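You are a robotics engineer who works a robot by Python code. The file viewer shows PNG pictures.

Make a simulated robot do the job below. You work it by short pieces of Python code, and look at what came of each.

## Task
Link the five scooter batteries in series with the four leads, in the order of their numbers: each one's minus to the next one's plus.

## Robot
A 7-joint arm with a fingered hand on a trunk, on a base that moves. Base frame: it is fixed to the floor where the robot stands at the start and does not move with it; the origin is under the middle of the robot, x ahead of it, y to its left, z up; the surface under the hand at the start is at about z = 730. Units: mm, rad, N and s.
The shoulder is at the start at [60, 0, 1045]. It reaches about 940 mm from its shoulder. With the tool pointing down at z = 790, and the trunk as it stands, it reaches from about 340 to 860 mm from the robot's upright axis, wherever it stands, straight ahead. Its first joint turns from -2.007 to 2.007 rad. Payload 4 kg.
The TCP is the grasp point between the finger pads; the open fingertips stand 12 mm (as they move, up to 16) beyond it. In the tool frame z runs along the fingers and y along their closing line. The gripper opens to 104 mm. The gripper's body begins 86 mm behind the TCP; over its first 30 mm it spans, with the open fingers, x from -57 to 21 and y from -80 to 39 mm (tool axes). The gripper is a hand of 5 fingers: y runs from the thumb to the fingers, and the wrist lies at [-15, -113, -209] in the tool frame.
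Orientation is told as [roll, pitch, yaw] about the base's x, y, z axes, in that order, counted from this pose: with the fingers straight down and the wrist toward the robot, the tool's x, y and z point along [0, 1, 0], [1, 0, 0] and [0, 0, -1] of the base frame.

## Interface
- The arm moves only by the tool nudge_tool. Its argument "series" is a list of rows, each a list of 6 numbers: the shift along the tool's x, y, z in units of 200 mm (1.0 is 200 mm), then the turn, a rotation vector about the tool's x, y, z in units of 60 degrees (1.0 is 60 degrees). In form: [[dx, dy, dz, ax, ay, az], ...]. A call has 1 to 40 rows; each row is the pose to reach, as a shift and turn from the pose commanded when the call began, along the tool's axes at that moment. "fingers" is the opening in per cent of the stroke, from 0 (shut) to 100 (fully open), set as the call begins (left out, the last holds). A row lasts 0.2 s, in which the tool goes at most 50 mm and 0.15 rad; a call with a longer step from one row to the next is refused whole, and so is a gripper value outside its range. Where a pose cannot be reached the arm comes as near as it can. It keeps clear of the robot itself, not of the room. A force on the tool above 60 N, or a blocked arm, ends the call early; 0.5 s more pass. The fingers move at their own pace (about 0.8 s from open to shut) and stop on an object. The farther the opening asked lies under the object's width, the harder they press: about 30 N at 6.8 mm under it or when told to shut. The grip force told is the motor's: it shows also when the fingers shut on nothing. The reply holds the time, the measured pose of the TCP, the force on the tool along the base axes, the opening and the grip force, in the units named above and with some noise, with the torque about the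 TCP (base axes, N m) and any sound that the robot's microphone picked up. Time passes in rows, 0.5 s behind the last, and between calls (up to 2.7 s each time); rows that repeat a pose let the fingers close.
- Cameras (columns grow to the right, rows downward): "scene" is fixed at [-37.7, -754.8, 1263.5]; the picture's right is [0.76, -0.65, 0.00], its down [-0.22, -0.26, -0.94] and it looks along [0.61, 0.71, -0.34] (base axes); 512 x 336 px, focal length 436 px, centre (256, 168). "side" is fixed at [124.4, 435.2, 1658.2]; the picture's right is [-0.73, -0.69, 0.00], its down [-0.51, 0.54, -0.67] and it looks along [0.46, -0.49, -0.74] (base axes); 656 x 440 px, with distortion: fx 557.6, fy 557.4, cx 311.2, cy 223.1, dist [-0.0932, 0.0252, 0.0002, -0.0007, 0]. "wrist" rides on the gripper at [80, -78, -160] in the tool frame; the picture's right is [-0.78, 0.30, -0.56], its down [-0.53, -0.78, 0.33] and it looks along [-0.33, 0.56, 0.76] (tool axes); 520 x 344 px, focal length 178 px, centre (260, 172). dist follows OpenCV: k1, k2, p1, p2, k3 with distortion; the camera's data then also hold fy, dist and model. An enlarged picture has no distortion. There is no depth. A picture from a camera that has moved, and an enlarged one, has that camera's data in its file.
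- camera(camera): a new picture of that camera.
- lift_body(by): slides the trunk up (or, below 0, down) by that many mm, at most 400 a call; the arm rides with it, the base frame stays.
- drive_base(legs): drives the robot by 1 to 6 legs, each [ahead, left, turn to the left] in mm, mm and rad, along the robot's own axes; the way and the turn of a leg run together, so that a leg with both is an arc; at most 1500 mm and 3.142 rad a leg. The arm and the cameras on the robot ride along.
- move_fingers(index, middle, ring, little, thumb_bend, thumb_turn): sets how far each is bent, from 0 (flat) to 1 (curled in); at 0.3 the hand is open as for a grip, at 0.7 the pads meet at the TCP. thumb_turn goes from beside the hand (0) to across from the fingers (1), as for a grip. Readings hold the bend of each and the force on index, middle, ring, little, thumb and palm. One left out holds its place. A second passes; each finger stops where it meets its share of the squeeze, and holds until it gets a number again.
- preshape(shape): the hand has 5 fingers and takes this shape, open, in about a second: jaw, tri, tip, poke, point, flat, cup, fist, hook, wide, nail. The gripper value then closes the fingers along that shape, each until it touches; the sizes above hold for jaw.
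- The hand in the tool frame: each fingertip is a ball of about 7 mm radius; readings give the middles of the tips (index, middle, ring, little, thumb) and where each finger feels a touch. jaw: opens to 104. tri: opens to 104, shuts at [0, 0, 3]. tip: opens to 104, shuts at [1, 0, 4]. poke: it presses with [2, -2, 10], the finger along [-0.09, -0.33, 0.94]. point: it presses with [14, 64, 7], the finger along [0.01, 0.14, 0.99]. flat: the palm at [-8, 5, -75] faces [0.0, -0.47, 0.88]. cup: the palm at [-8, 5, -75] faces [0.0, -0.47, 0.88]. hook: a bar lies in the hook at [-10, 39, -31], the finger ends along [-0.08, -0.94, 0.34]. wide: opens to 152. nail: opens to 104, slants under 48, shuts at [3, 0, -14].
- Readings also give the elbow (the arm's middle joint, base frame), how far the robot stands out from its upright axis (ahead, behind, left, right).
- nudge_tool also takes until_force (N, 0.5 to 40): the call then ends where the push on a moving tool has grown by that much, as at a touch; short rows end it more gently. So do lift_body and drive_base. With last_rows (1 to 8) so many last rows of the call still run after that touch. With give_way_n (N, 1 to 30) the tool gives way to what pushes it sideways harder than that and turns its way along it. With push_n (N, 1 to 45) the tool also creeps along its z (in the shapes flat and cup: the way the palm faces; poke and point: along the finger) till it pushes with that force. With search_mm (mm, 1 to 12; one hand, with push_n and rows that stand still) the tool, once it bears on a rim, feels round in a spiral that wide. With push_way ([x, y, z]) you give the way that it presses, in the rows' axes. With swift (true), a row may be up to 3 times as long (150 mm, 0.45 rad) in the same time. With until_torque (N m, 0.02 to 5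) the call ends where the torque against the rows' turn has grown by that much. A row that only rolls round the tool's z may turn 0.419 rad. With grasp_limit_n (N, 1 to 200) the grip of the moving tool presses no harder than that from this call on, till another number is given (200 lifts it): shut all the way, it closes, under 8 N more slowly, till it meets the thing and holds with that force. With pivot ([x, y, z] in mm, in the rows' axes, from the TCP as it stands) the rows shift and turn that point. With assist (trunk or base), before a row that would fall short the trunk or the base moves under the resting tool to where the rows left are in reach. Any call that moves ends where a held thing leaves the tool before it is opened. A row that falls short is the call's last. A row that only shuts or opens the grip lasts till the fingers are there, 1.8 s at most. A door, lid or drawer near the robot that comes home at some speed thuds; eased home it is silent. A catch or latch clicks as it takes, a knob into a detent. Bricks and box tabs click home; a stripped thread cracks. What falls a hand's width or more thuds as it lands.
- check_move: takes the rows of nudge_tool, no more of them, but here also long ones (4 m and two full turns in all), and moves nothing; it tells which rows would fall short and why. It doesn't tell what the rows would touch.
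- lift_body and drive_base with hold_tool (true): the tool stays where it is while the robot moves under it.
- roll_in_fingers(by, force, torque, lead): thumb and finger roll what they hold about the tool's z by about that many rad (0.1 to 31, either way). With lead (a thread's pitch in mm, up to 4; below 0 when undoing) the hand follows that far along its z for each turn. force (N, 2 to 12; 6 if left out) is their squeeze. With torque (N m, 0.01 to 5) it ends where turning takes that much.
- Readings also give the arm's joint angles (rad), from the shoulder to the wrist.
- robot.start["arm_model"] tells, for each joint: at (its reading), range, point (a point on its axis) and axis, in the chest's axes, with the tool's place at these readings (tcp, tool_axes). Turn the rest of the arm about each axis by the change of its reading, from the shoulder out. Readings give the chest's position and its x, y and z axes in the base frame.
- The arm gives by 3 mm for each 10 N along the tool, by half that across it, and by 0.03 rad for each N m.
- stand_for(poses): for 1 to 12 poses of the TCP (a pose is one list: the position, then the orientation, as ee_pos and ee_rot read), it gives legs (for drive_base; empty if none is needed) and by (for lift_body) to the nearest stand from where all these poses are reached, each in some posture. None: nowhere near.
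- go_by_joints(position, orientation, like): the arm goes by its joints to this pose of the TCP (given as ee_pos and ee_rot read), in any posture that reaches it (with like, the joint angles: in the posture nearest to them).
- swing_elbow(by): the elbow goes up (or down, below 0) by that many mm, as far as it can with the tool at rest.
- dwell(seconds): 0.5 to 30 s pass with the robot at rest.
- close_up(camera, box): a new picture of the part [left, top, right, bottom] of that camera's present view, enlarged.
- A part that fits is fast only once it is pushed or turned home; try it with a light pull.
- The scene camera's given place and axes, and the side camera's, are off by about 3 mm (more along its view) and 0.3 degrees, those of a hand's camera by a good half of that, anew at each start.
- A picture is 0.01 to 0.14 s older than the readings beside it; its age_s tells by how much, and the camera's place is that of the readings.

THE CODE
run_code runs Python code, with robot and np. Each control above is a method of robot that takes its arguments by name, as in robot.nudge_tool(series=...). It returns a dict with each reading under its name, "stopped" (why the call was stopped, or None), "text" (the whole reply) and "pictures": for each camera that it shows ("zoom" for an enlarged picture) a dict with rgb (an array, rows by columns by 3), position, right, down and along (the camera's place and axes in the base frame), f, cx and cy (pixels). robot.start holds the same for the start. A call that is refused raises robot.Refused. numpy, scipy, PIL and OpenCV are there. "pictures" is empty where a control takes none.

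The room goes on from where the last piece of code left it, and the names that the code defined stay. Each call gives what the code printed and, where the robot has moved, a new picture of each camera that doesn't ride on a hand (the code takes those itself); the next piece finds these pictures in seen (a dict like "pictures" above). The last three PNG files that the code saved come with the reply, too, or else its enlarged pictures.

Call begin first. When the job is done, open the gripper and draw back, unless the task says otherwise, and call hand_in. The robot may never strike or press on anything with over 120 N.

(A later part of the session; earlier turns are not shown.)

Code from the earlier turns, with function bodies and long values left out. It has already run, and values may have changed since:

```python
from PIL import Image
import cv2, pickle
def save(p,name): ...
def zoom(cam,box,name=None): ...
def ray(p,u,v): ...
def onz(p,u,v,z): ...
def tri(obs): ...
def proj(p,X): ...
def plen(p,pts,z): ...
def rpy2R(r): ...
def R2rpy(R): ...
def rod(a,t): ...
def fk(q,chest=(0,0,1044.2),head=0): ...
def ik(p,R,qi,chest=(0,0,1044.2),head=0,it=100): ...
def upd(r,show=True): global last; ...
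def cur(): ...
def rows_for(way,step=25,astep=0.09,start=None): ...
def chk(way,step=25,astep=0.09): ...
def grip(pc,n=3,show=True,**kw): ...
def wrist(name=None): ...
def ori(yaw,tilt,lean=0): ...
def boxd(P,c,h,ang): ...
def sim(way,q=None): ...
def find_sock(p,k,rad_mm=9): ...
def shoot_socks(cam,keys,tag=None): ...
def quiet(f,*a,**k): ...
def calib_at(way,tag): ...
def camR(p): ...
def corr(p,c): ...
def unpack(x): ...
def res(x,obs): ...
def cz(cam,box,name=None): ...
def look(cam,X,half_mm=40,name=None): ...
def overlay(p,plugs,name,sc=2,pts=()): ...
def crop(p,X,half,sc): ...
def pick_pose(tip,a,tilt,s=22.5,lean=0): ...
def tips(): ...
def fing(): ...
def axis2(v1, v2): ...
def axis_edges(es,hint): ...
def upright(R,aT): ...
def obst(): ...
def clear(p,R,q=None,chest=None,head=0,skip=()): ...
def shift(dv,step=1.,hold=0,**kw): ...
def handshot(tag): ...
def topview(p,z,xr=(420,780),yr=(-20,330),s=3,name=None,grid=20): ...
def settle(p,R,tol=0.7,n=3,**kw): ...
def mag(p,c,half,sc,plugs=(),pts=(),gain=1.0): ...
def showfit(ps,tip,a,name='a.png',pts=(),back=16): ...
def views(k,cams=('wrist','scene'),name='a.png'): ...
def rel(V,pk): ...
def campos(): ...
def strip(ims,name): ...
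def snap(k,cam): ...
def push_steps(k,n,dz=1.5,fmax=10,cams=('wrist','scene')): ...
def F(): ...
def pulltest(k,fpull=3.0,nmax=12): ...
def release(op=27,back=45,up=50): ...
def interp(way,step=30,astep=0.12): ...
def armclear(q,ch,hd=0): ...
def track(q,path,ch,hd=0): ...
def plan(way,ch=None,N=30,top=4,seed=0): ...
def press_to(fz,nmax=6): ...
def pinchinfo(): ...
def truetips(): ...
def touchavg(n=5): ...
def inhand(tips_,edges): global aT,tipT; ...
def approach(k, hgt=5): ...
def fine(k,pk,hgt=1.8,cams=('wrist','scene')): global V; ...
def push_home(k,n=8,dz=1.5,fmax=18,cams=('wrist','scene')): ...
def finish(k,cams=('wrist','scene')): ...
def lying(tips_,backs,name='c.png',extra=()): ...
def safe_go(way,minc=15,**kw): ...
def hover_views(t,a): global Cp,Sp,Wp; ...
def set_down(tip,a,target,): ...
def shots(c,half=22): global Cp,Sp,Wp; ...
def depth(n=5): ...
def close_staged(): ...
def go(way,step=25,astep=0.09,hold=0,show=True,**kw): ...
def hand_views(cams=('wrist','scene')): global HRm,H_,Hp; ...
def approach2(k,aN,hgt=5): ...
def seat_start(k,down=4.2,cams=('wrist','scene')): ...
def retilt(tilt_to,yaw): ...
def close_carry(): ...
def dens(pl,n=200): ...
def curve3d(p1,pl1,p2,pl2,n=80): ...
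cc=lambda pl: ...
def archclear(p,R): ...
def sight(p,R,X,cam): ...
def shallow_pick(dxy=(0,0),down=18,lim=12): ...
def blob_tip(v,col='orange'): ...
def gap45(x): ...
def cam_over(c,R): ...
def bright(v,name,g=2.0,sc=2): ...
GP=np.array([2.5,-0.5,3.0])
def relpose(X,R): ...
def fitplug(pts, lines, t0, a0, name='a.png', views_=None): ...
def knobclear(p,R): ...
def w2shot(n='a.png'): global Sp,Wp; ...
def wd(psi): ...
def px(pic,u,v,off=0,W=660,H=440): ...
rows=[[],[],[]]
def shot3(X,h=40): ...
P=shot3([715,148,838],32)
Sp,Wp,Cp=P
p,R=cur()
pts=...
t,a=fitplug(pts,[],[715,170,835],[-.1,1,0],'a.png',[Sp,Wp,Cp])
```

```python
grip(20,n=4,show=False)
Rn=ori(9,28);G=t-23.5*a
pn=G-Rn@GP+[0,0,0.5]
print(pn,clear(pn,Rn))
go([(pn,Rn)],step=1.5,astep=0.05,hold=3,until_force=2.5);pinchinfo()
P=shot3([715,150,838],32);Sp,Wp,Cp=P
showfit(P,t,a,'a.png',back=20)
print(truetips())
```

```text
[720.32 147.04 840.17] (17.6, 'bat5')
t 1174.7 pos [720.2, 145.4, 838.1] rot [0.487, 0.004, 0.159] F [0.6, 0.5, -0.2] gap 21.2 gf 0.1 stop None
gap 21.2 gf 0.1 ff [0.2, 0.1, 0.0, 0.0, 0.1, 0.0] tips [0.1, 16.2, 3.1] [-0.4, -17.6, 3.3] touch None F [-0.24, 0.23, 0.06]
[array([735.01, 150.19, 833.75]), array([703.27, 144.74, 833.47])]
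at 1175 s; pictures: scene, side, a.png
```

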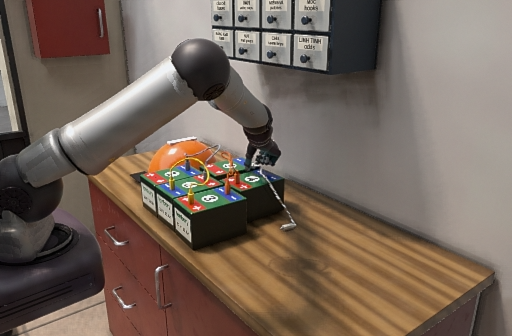

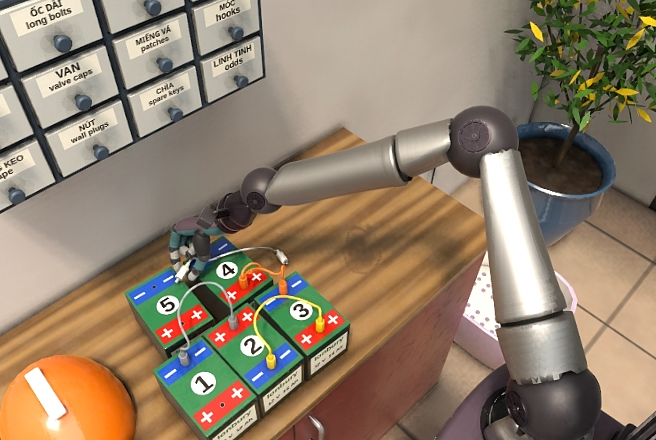

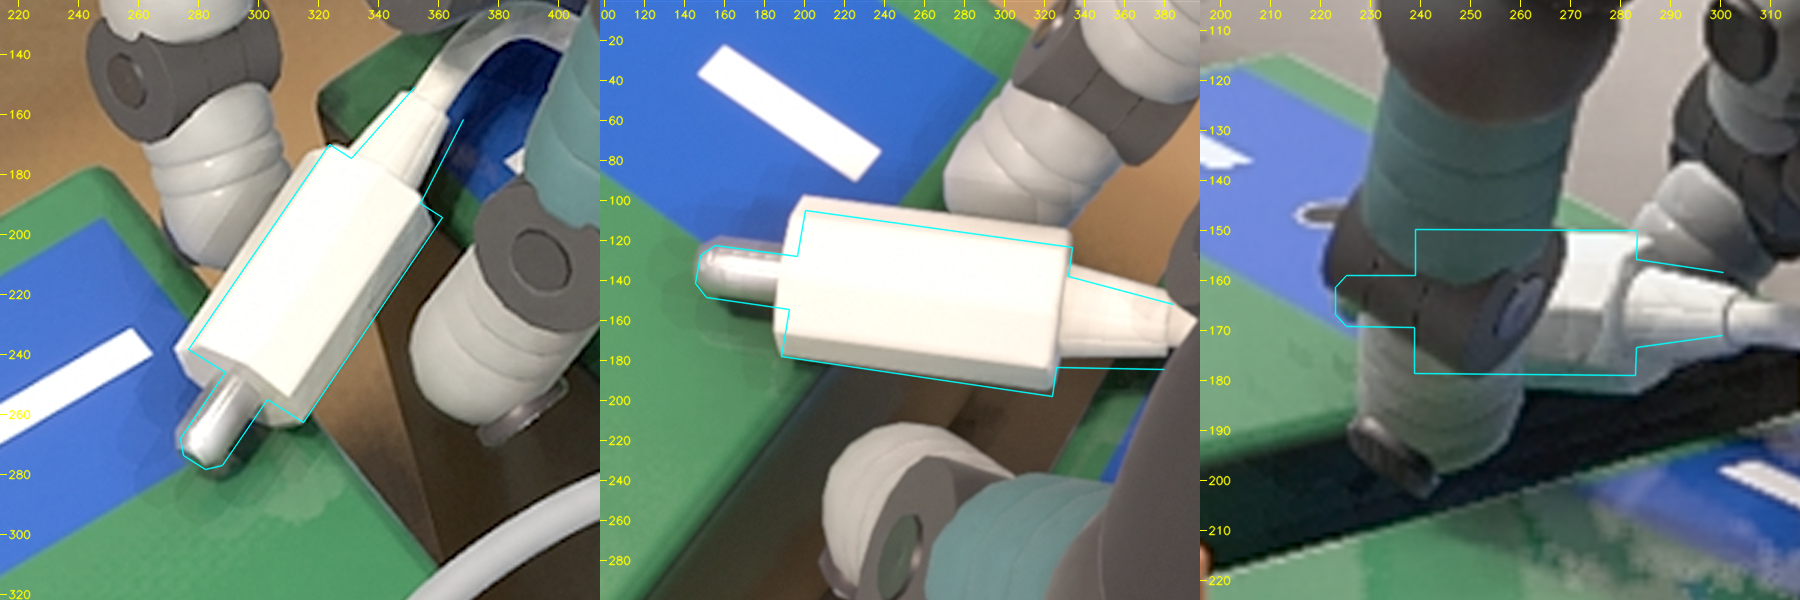

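```python
p,R=cur()
pts=[(Sp,279,277,0),(Wp,146,133,0),(Sp,355,153,45.5),(Wp,380,168,45.5),(Cp,302,166.5,45.5)]
t,a=fitplug(pts,[],t,a,'a.png',[Sp,Wp,Cp])
tt,aa=R.T@(t-p),R.T@a
print(tt,aa,'mid tool',tt-22.5*aa,'mid',t-22.5*a,'GP',p+R@GP)
tp=truetips()
for c in (Sp,Wp,Cp): print([proj(c,x) for x in tp])
```

```text
tip [712.85 172.8  833.73] a [-0.3   0.94 -0.17] res [ 0.2  0.1  0.1 -0.2 -0.2 -0.1 -1.   0.1 -0.8  0.9 -0.1  0.4  0.1  0.1  0.4]
[22.89 -2.9  17.07] [ 0.78 -0.15  0.61] mid tool [5.29 0.45 3.46] mid [719.65 151.69 837.52] GP [719.13 148.89 836.62]
[array([293.28, 193.67]), array([370.9 , 240.45])]
[array([302.78,  97.52]), array([250.88, 247.46])]
[array([288.12, 166.04]), array([244.71, 184.33])]
at 1175 s; pictures: a.png
```

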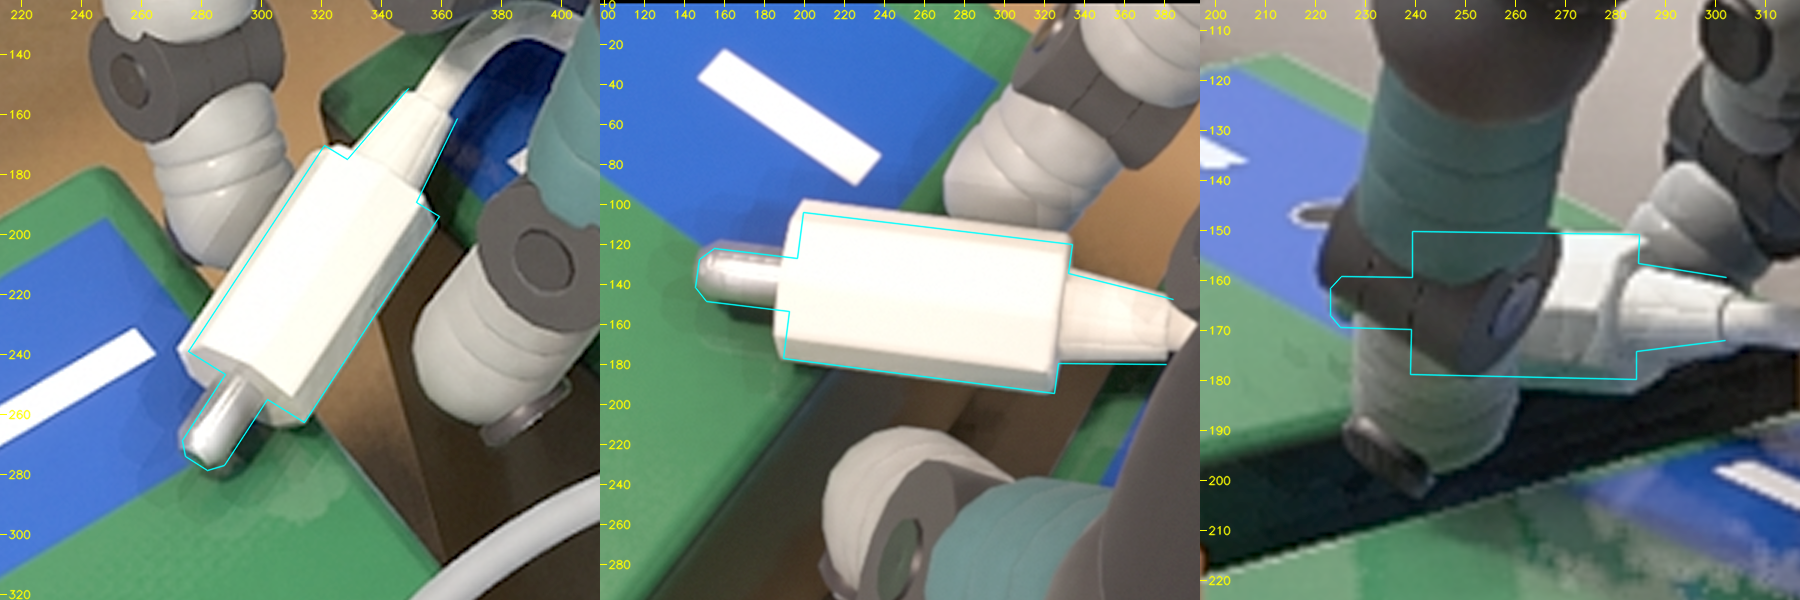

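```python
shift([-0.1,1.7,1.8],step=1,hold=3,until_force=2.5)
grip(16,n=4,show=False);pinchinfo()
grip(13,n=4,show=False,grasp_limit_n=3);pinchinfo()
grip(0,n=6,grasp_limit_n=3,show=False);pinchinfo()
u=depth(3)
P=shot3([715,150,838],32);Sp,Wp,Cp=P
showfit(P,t,a,'a.png',back=20)
```

```text
t 1176.0 pos [719.7, 147.5, 839.3] rot [0.487, 0.004, 0.158] F [-0.9, -0.2, 0.4] gap 21.2 gf 0.0 stop None
gap 16.8 gf 1.8 ff [2.4, 0.1, 0.0, 0.0, 2.6, 0.1] tips [1.4, 12.7, 2.7] [0.0, -12.4, 2.4] touch [[0.0, 8.3, 3.3], None, None, None, [0.7, -7.2, 3.7]] F [-0.04, 0.12, 0.19]
gap 15.9 gf 3.1 ff [1.9, 0.1, 0.1, 0.0, 2.0, 0.0] tips [1.2, 13.2, 3.8] [1.2, -14.2, 2.1] touch [[0.2, 7.9, 2.9], None, None, None, [0.5, -6.8, 3.8]] F [0.17, 0.02, 0.26]
gap 15.9 gf 2.8 ff [2.0, 0.0, 0.0, 0.0, 1.9, 0.0] tips [1.2, 13.2, 3.8] [1.2, -14.2, 2.1] touch [[0.3, 8.0, 2.8], None, None, None, [1.4, -7.2, 2.4]] F [0.01, -0.09, 0.23]
touch [[0.2, 7.5, 2.9], [0.7, -6.8, 2.1]] u 1.77 gap 15.9 gf 3.0 F [0.0, -0.23, -0.16]
at 1182 s; pictures: scene, side, a.png
```

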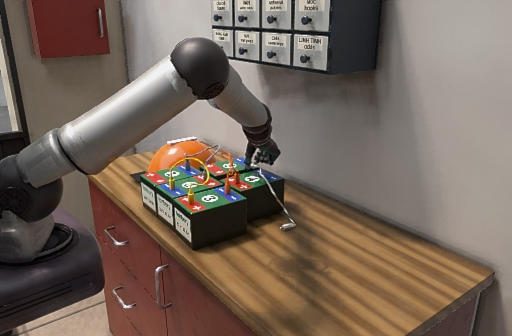

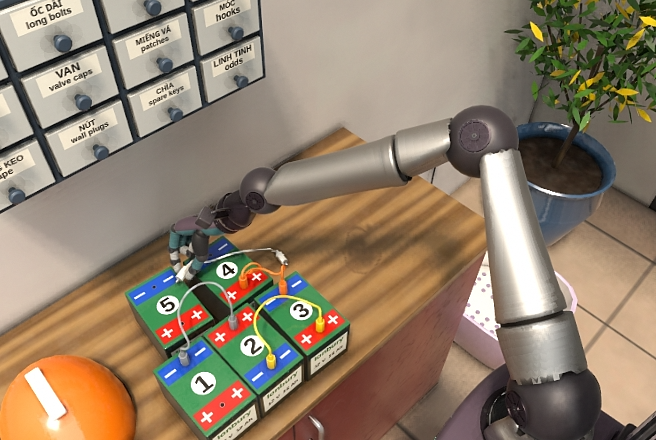

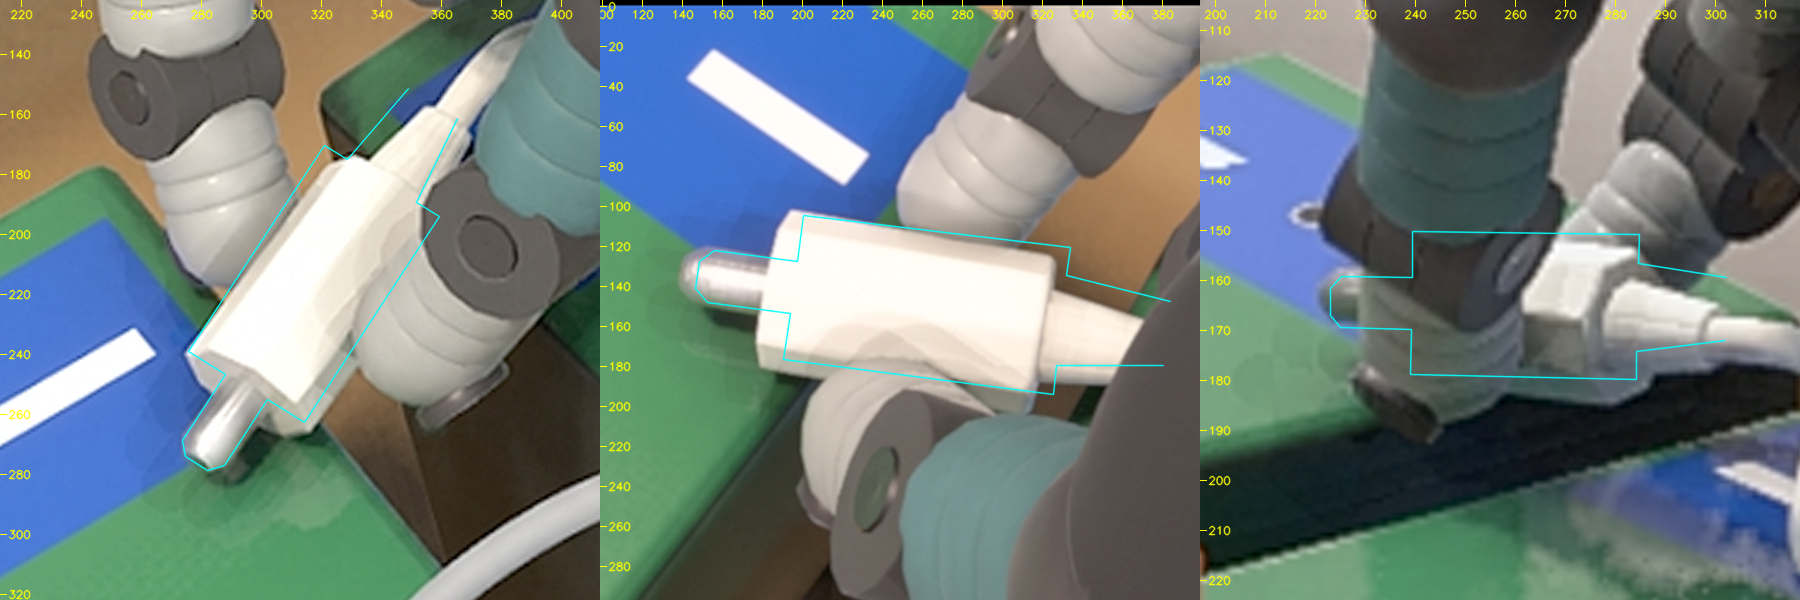

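```python
grip(0,n=4,grasp_limit_n=8,show=False);u=depth(2)
grip(0,n=4,grasp_limit_n=14,show=False);u=depth(3);pinchinfo()
p,R=cur()
P=shot3([715,150,838],32);Sp,Wp,Cp=P
showfit(P,t,a,'a.png',back=20)
```

```text
touch [[0.0, 7.8, 3.2], [1.0, -6.8, 3.4]] u 2.42 gap 15.4 gf 7.7 F [0.04, 0.29, 0.14]
touch [[-0.6, 8.2, 3.3], [1.1, -6.7, 3.0]] u 2.4 gap 15.0 gf 14.2 F [0.17, 0.59, -0.33]
gap 15.0 gf 14.2 ff [11.1, 0.0, 0.1, 0.0, 11.3, 0.0] tips [0.2, 11.2, 3.2] [1.1, -12.8, 2.0] touch [[-0.6, 8.3, 3.7], None, None, None, [1.5, -7.5, 3.1]] F [0.17, 0.59, -0.33]
at 1186 s; pictures: scene, side, a.png
```

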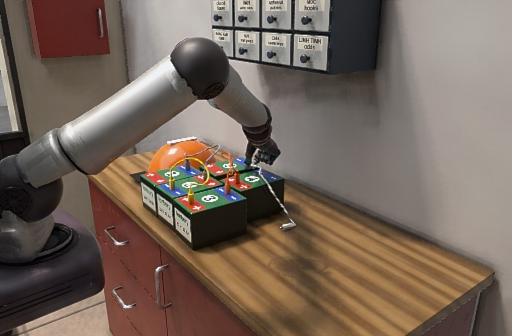

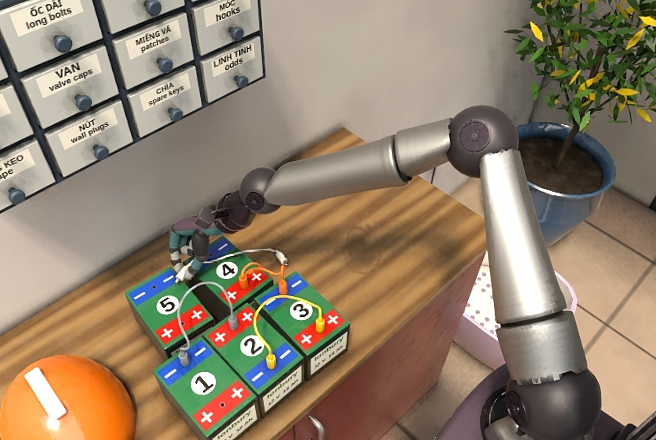

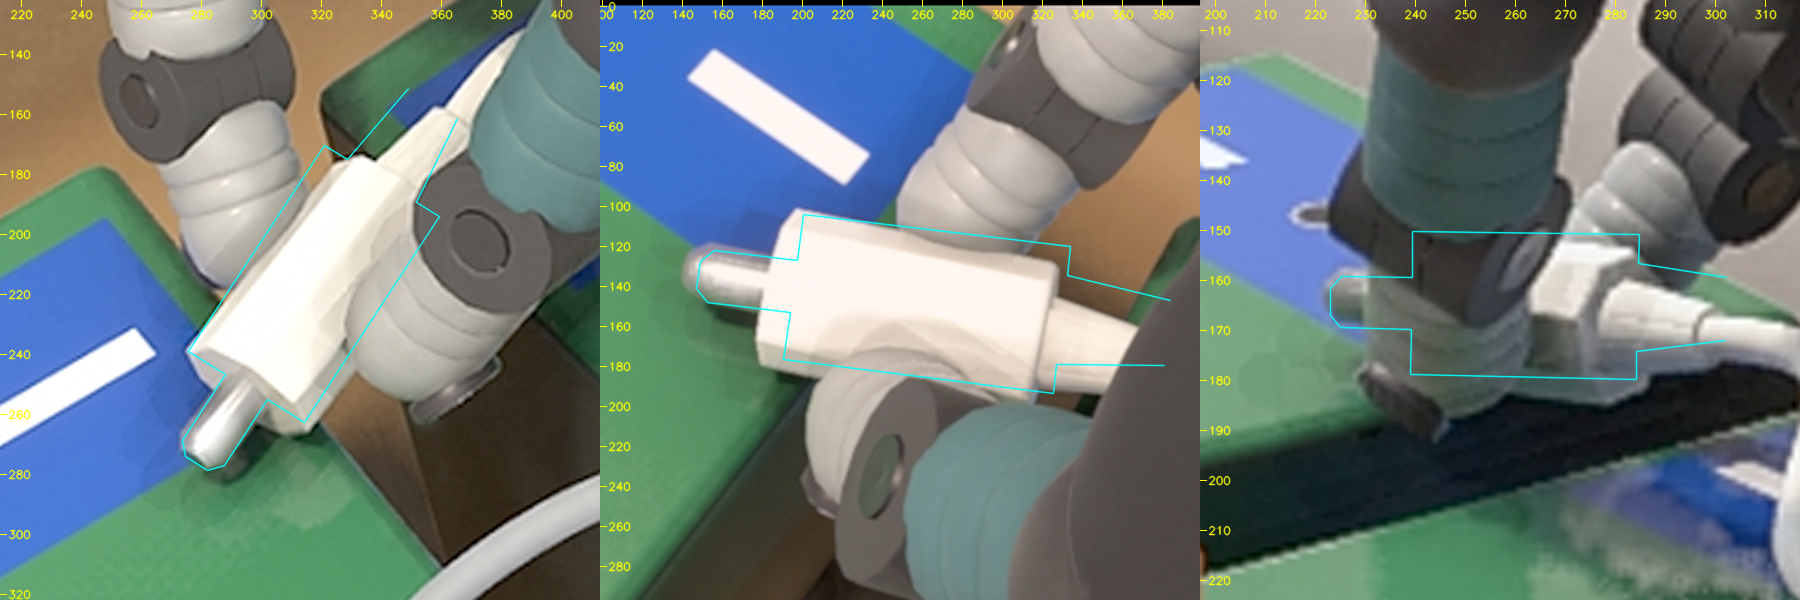

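```python
grip(0,n=4,grasp_limit_n=22,show=False);u=depth(2)
grip(0,n=4,grasp_limit_n=200,show=False);u=depth(3);pinchinfo();u=depth(3)
p,R=cur()
P=shot3([715,150,838],32);Sp,Wp,Cp=P
showfit(P,t,a,'a.png',back=20)
```

```text
touch [[2.2, 8.0, 3.8], [1.4, -7.0, 2.9]] u 1.75 gap 12.7 gf 21.6 F [0.52, -0.11, 0.33]
touch [[0.7, 8.2, 4.1], [2.5, -6.1, 3.1]] u 2.02 gap 11.1 gf 30.5 F [-0.03, -0.14, -0.07]
gap 11.1 gf 30.5 ff [26.5, 0.0, 0.1, 0.1, 26.8, 0.1] tips [1.1, 12.2, 3.0] [2.0, -11.2, 2.3] touch [[0.6, 8.2, 3.9], None, None, None, [1.3, -6.4, 3.0]] F [-0.03, -0.14, -0.07]
touch [[-0.2, 8.3, 4.0], [-1.1, -6.3, 2.4]] u 2.97 gap 10.7 gf 29.8 F [0.62, 0.73, 2.17]
at 1193 s; pictures: scene, side, a.png
```

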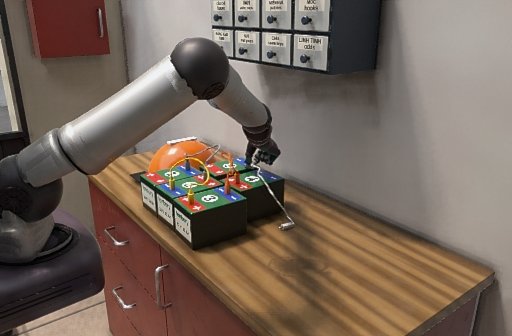

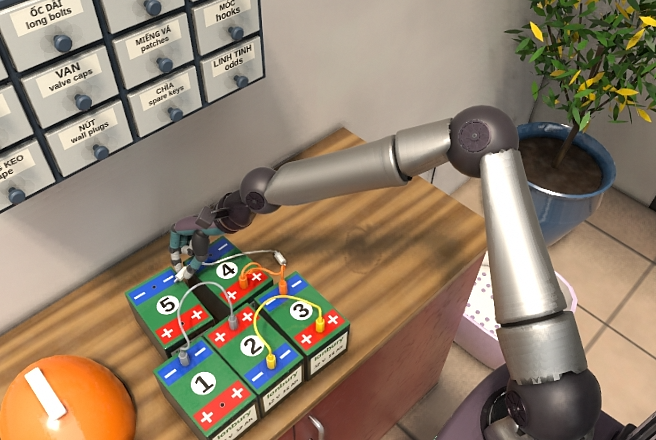

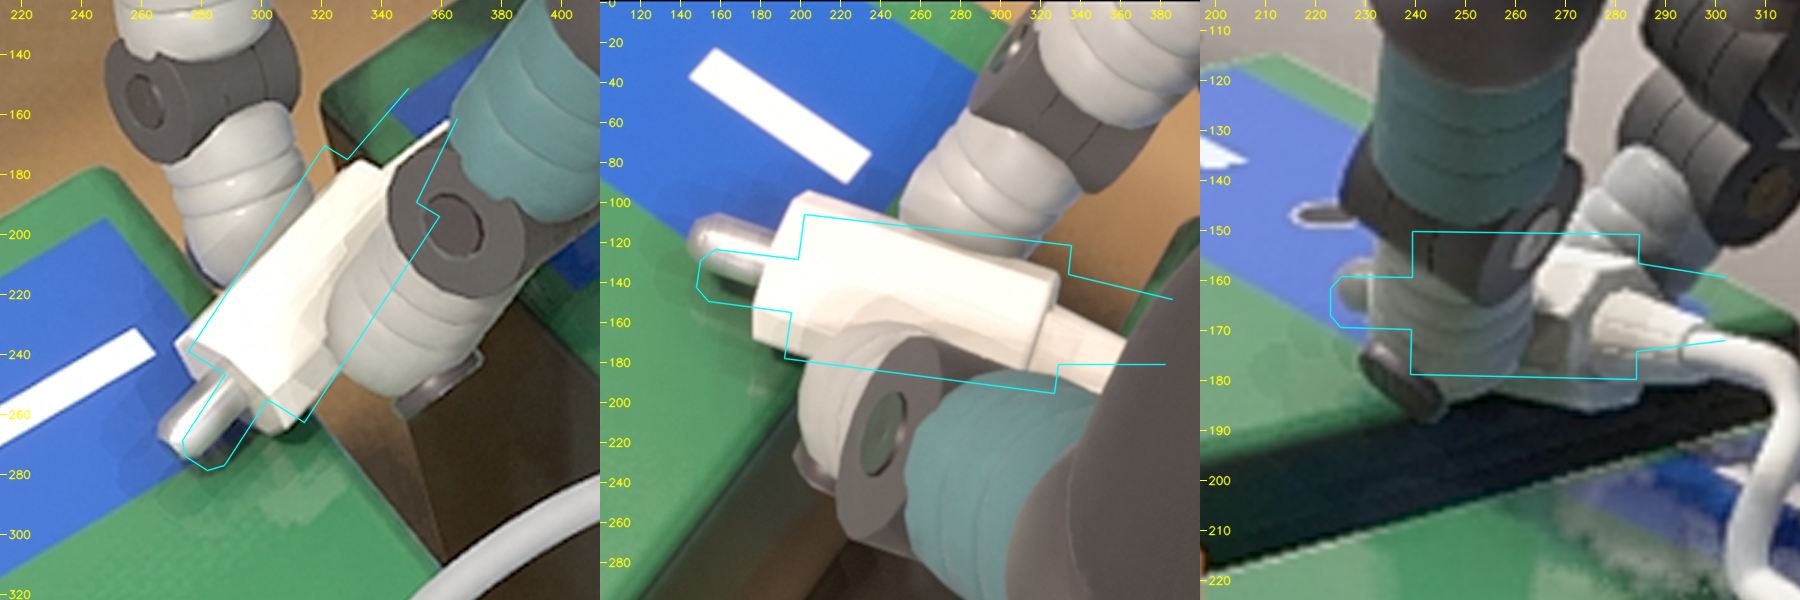

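```python
grip(0,n=3,grasp_limit_n=4,show=False)
grip(19,n=5,show=False);pinchinfo()
p,R=cur();print(p)
P=shot3([715,150,838],32);Sp,Wp,Cp=P
showfit(P,t,a,'a.png',back=20)
tp=truetips()
for c in (Sp,Wp,Cp): print([proj(c,x) for x in tp])
```

```text
gap 20.4 gf 0.1 ff [0.0, 0.0, 0.1, 0.0, 0.0, 0.0] tips [-0.3, 16.6, 5.1] [0.1, -16.5, 3.9] touch None F [0.08, 0.12, 0.22]
[719.8 147.6 839.7]
[array([286.48, 199.7 ]), array([361.  , 242.87])]
[array([289.6 ,  91.93]), array([239.32, 233.34])]
[array([284.24, 165.31]), array([241.41, 179.78])]
at 1196 s; pictures: scene, side, a.png
```

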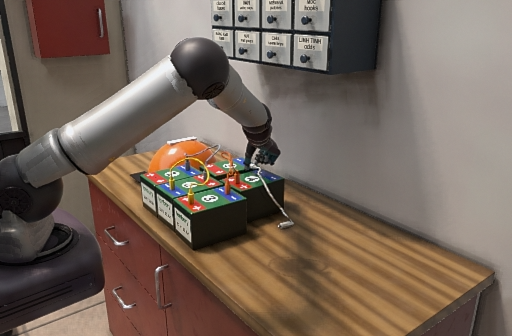

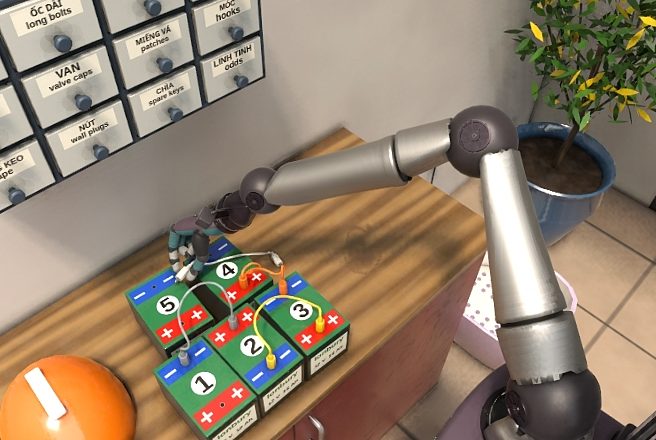

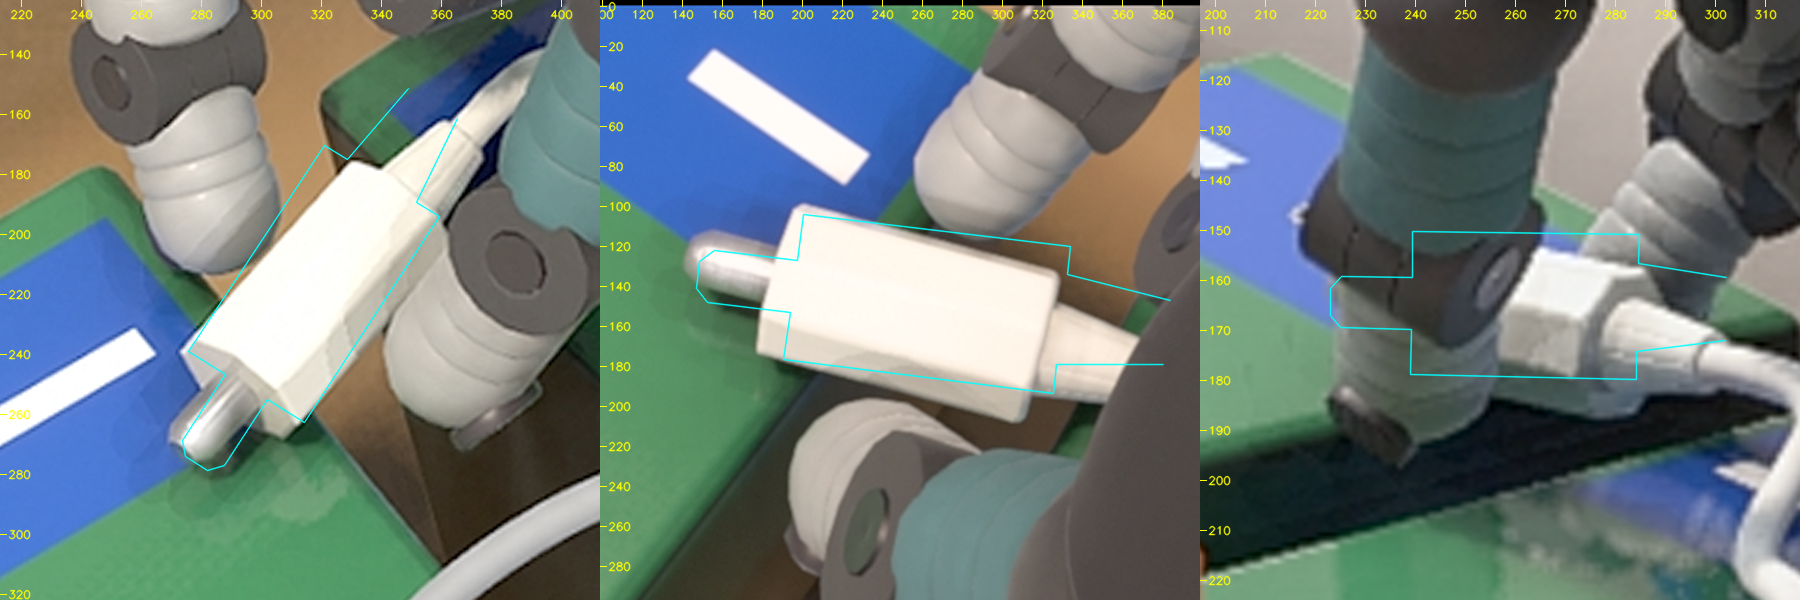

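```python
pts=[(Sp,273,273,0),(Wp,142,126,0),(Sp,367,168,45.5),(Cp,298,176,45.5)]
lines=[(Wp,(202,100),(328,133)),(Wp,(178,174),(310,208))]
t,a=fitplug(pts,lines,t,a,'a.png',[Sp,Wp,Cp])
tt,aa=R.T@(t-p),R.T@a
m=tt-22.5*aa
print(tt,aa,'mid tool',m,'mid',t-22.5*a,'GP',p+R@GP)
print(truetips())
```

```text
tip [712.84 173.83 836.63] a [-0.24  0.97 -0.01] res [-0.1 -0.2 -0.   0.2 -0.1  0.  -0.1  0.3 -0.2  0.   0.   0.2  0.2 -0.2]
[22.43 -2.79 15.33] [ 0.88 -0.08  0.48] mid tool [ 2.74 -0.92  4.6 ] mid [718.17 151.98 836.91] GP [718.74 151.09 838.22]
[array([734.92, 152.97, 833.4 ]), array([703.84, 147.88, 834.77])]
at 1196 s; pictures: a.png
```

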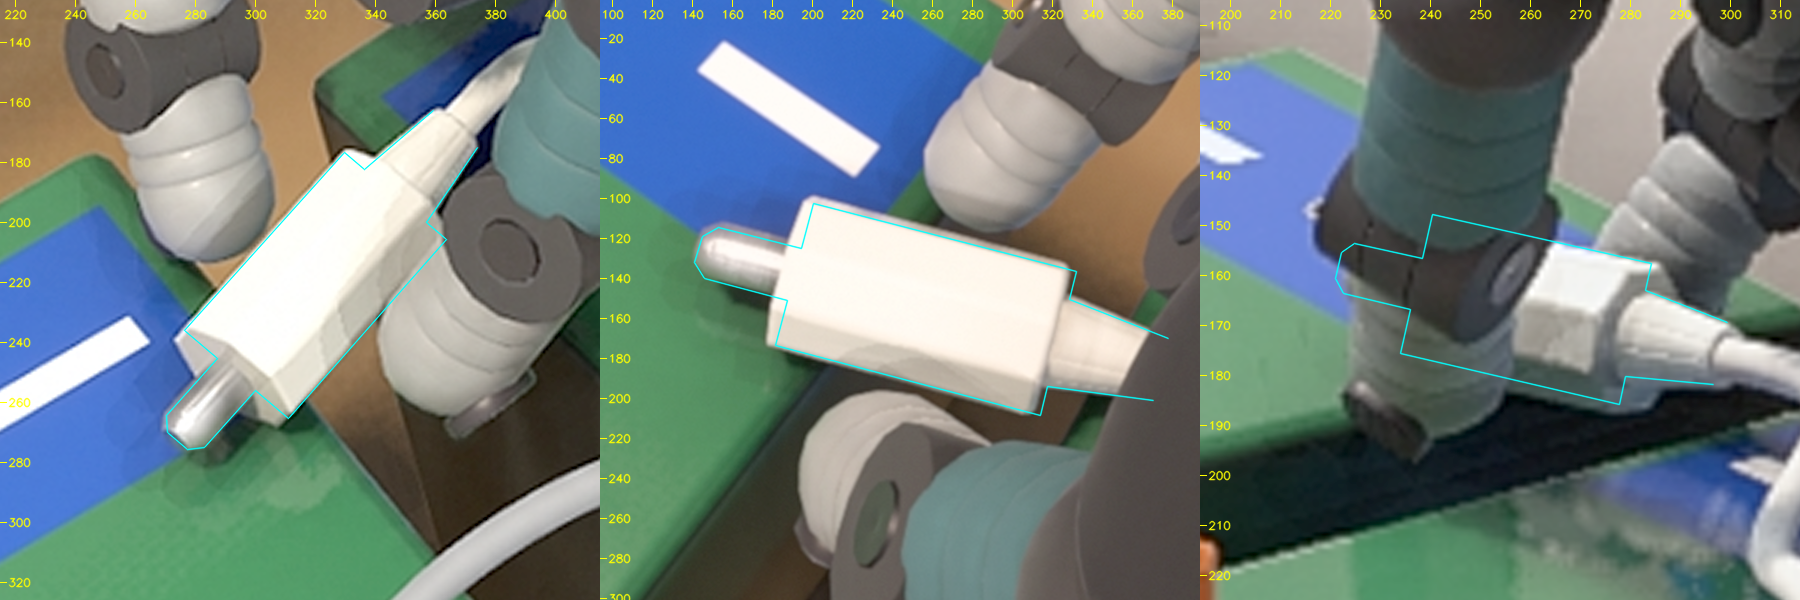

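```python
Rn=ori(3,33);G=t-24.3*a
pn=G-Rn@GP+[0,0,-1.0]
print(pn,pn-p)
rows=rows_for([(pn,Rn)],1.2,0.04,start=(p,R));rows+=[rows[-1]]*3
upd(robot.nudge_tool(series=rows,until_force=2.5));pinchinfo()
P=shot3([715,150,838],32);Sp,Wp,Cp=P
showfit(P,t,a,'b.png',back=20)
tp=truetips();print(tp)
for c in (Sp,Wp,Cp): print([proj(c,x) for x in tp])
```

```text
[719.29 146.53 837.09] [-0.51 -1.07 -2.61]
t 1197.9 pos [719.1, 145.5, 838.5] rot [0.574, -0.004, 0.061] F [-0.6, 0.0, -0.7] gap 20.4 gf 0.1 stop None
gap 20.4 gf 0.1 ff [0.0, 0.1, 0.1, 0.0, 0.0, 0.0] tips [-0.3, 16.6, 5.1] [0.1, -16.5, 3.9] touch None F [-0.05, -0.01, 0.49]
[array([734.68, 149.95, 832.61]), array([703.25, 147.72, 833.71])]
[array([295.19, 196.05]), array([363.16, 245.69])]
[array([296.32,  98.89]), array([245.74, 242.73])]
[array([287.92, 168.56]), array([240.69, 182.25])]
at 1198 s; pictures: scene, side, b.png
```

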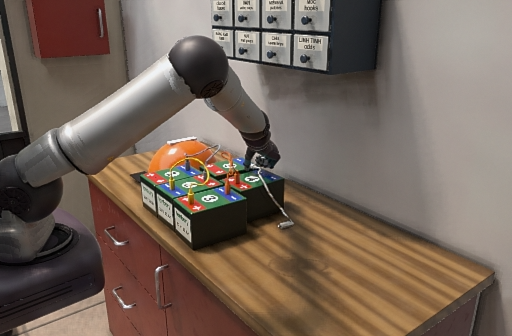

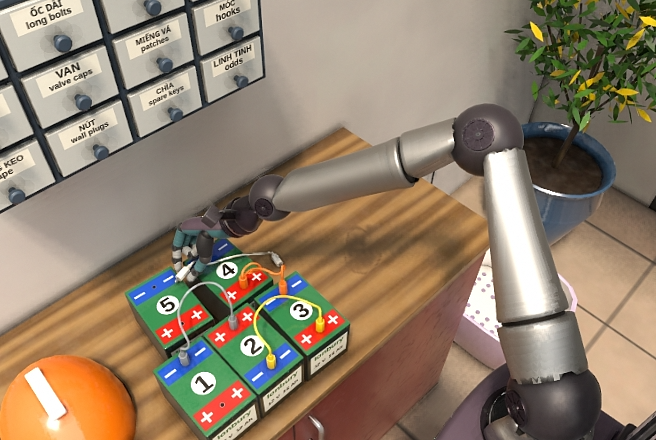

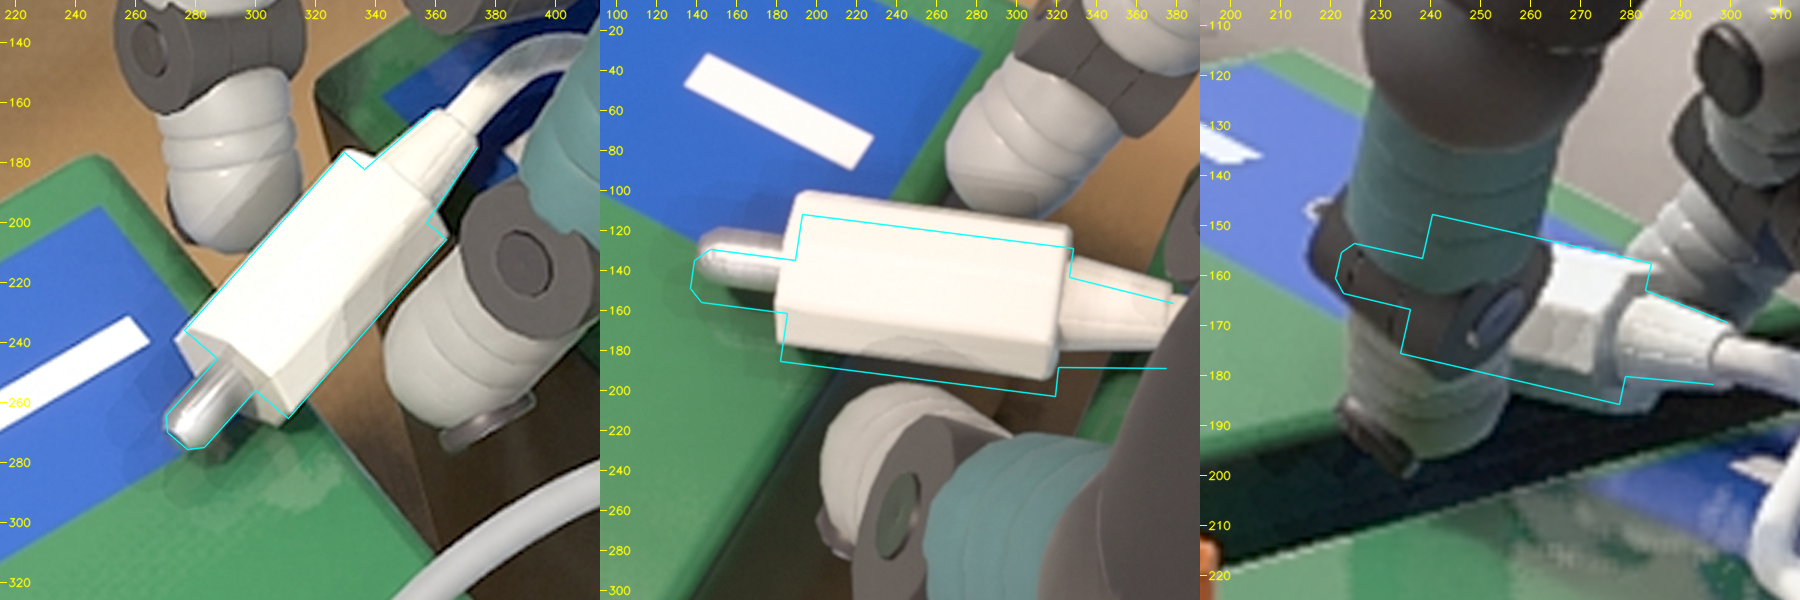

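```python
grip(16,n=4,show=False,grasp_limit_n=3);pinchinfo()
grip(0,n=6,grasp_limit_n=3,show=False);pinchinfo()
u=depth(3)
P=shot3([715,150,838],32);Sp,Wp,Cp=P
showfit(P,t,a,'a.png',back=20)
```

```text
gap 17.8 gf 0.0 ff [0.1, 0.1, 0.0, 0.1, 0.0, 0.0] tips [1.2, 14.9, 3.8] [-0.3, -15.7, 2.2] touch None F [0.0, -0.01, -0.04]
gap 9.9 gf 3.2 ff [3.1, 0.0, 0.0, 0.0, 3.4, 0.0] tips [0.7, 12.6, 3.8] [0.1, -12.0, 3.6] touch [[0.3, 8.3, 3.6], None, None, None, [1.0, -8.5, 4.0]] F [-0.06, -0.02, 0.24]
touch [[-0.3, 7.8, 4.1], [0.8, -7.1, 4.4]] u 3.34 gap 9.9 gf 2.8 F [0.01, 0.26, 0.43]
at 1202 s; pictures: scene, side, a.png
```

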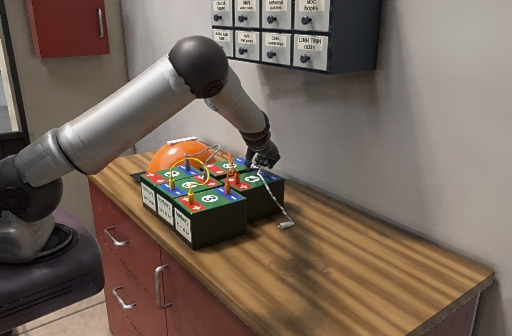

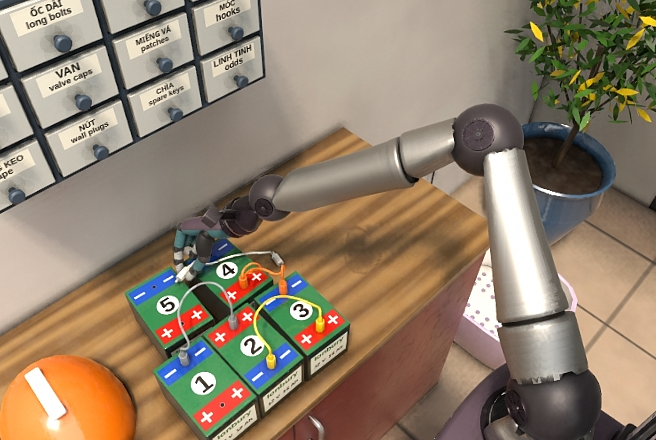

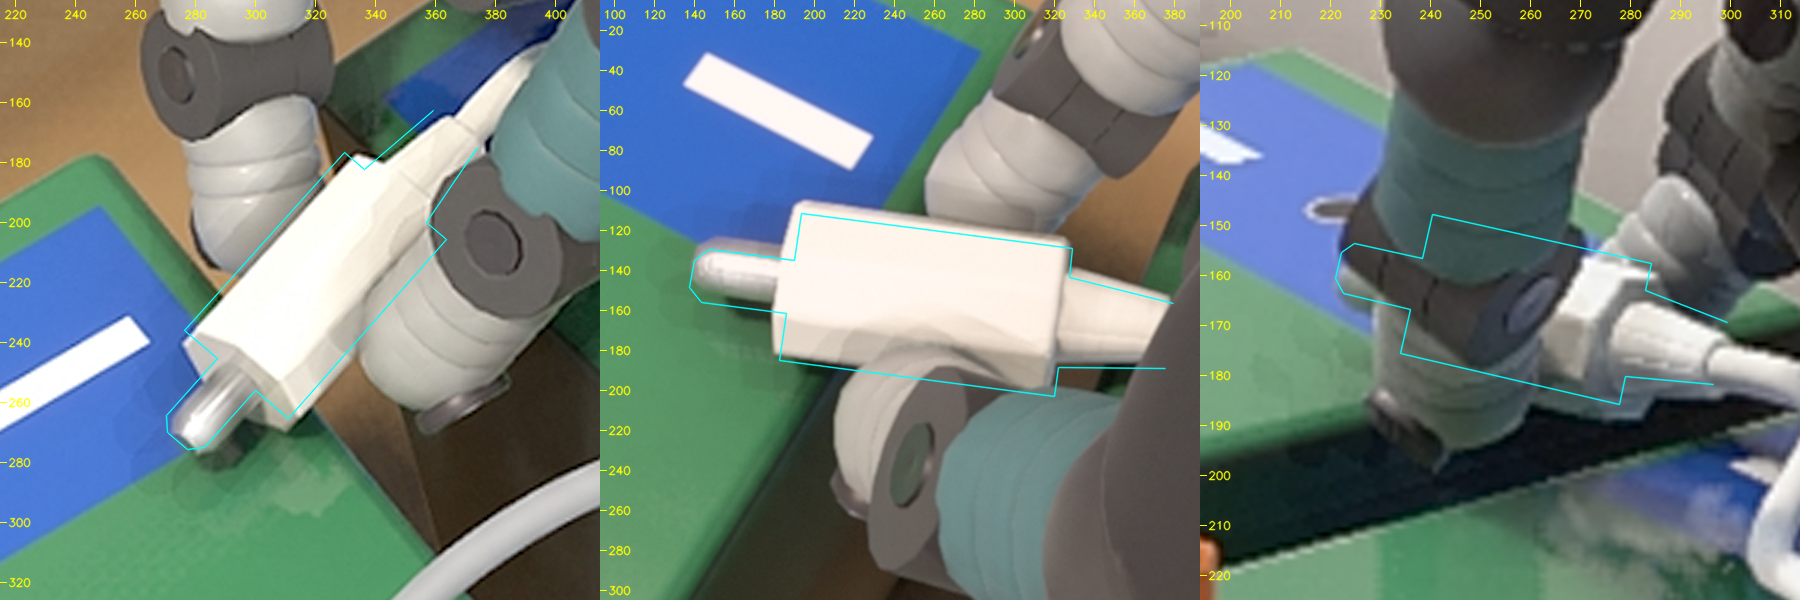

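```python
grip(0,n=4,grasp_limit_n=8,show=False);u=depth(2)
P1=shot3([715,150,838],32)
grip(0,n=4,grasp_limit_n=14,show=False);u=depth(3);pinchinfo()
p,R=cur()
P=shot3([715,150,838],32);Sp,Wp,Cp=P
showfit(P1,t,a,'a.png',back=20);showfit(P,t,a,'b.png',back=20)
```

```text
touch [[0.2, 6.5, 4.0], [0.8, -8.1, 3.2]] u 2.66 gap 10.4 gf 8.4 F [0.05, -0.11, 0.26]
touch [[1.8, 7.9, 4.0], [2.6, -7.0, 3.1]] u 1.64 gap 9.6 gf 14.1 F [0.27, 0.25, -0.27]
gap 9.6 gf 14.1 ff [13.5, 0.0, 0.1, 0.1, 13.5, 0.0] tips [0.8, 11.7, 3.3] [3.6, -12.0, 3.5] touch [[0.8, 8.3, 3.6], None, None, None, [2.5, -6.8, 3.0]] F [0.27, 0.25, -0.27]
at 1207 s; pictures: scene, side, a.png, b.png
```

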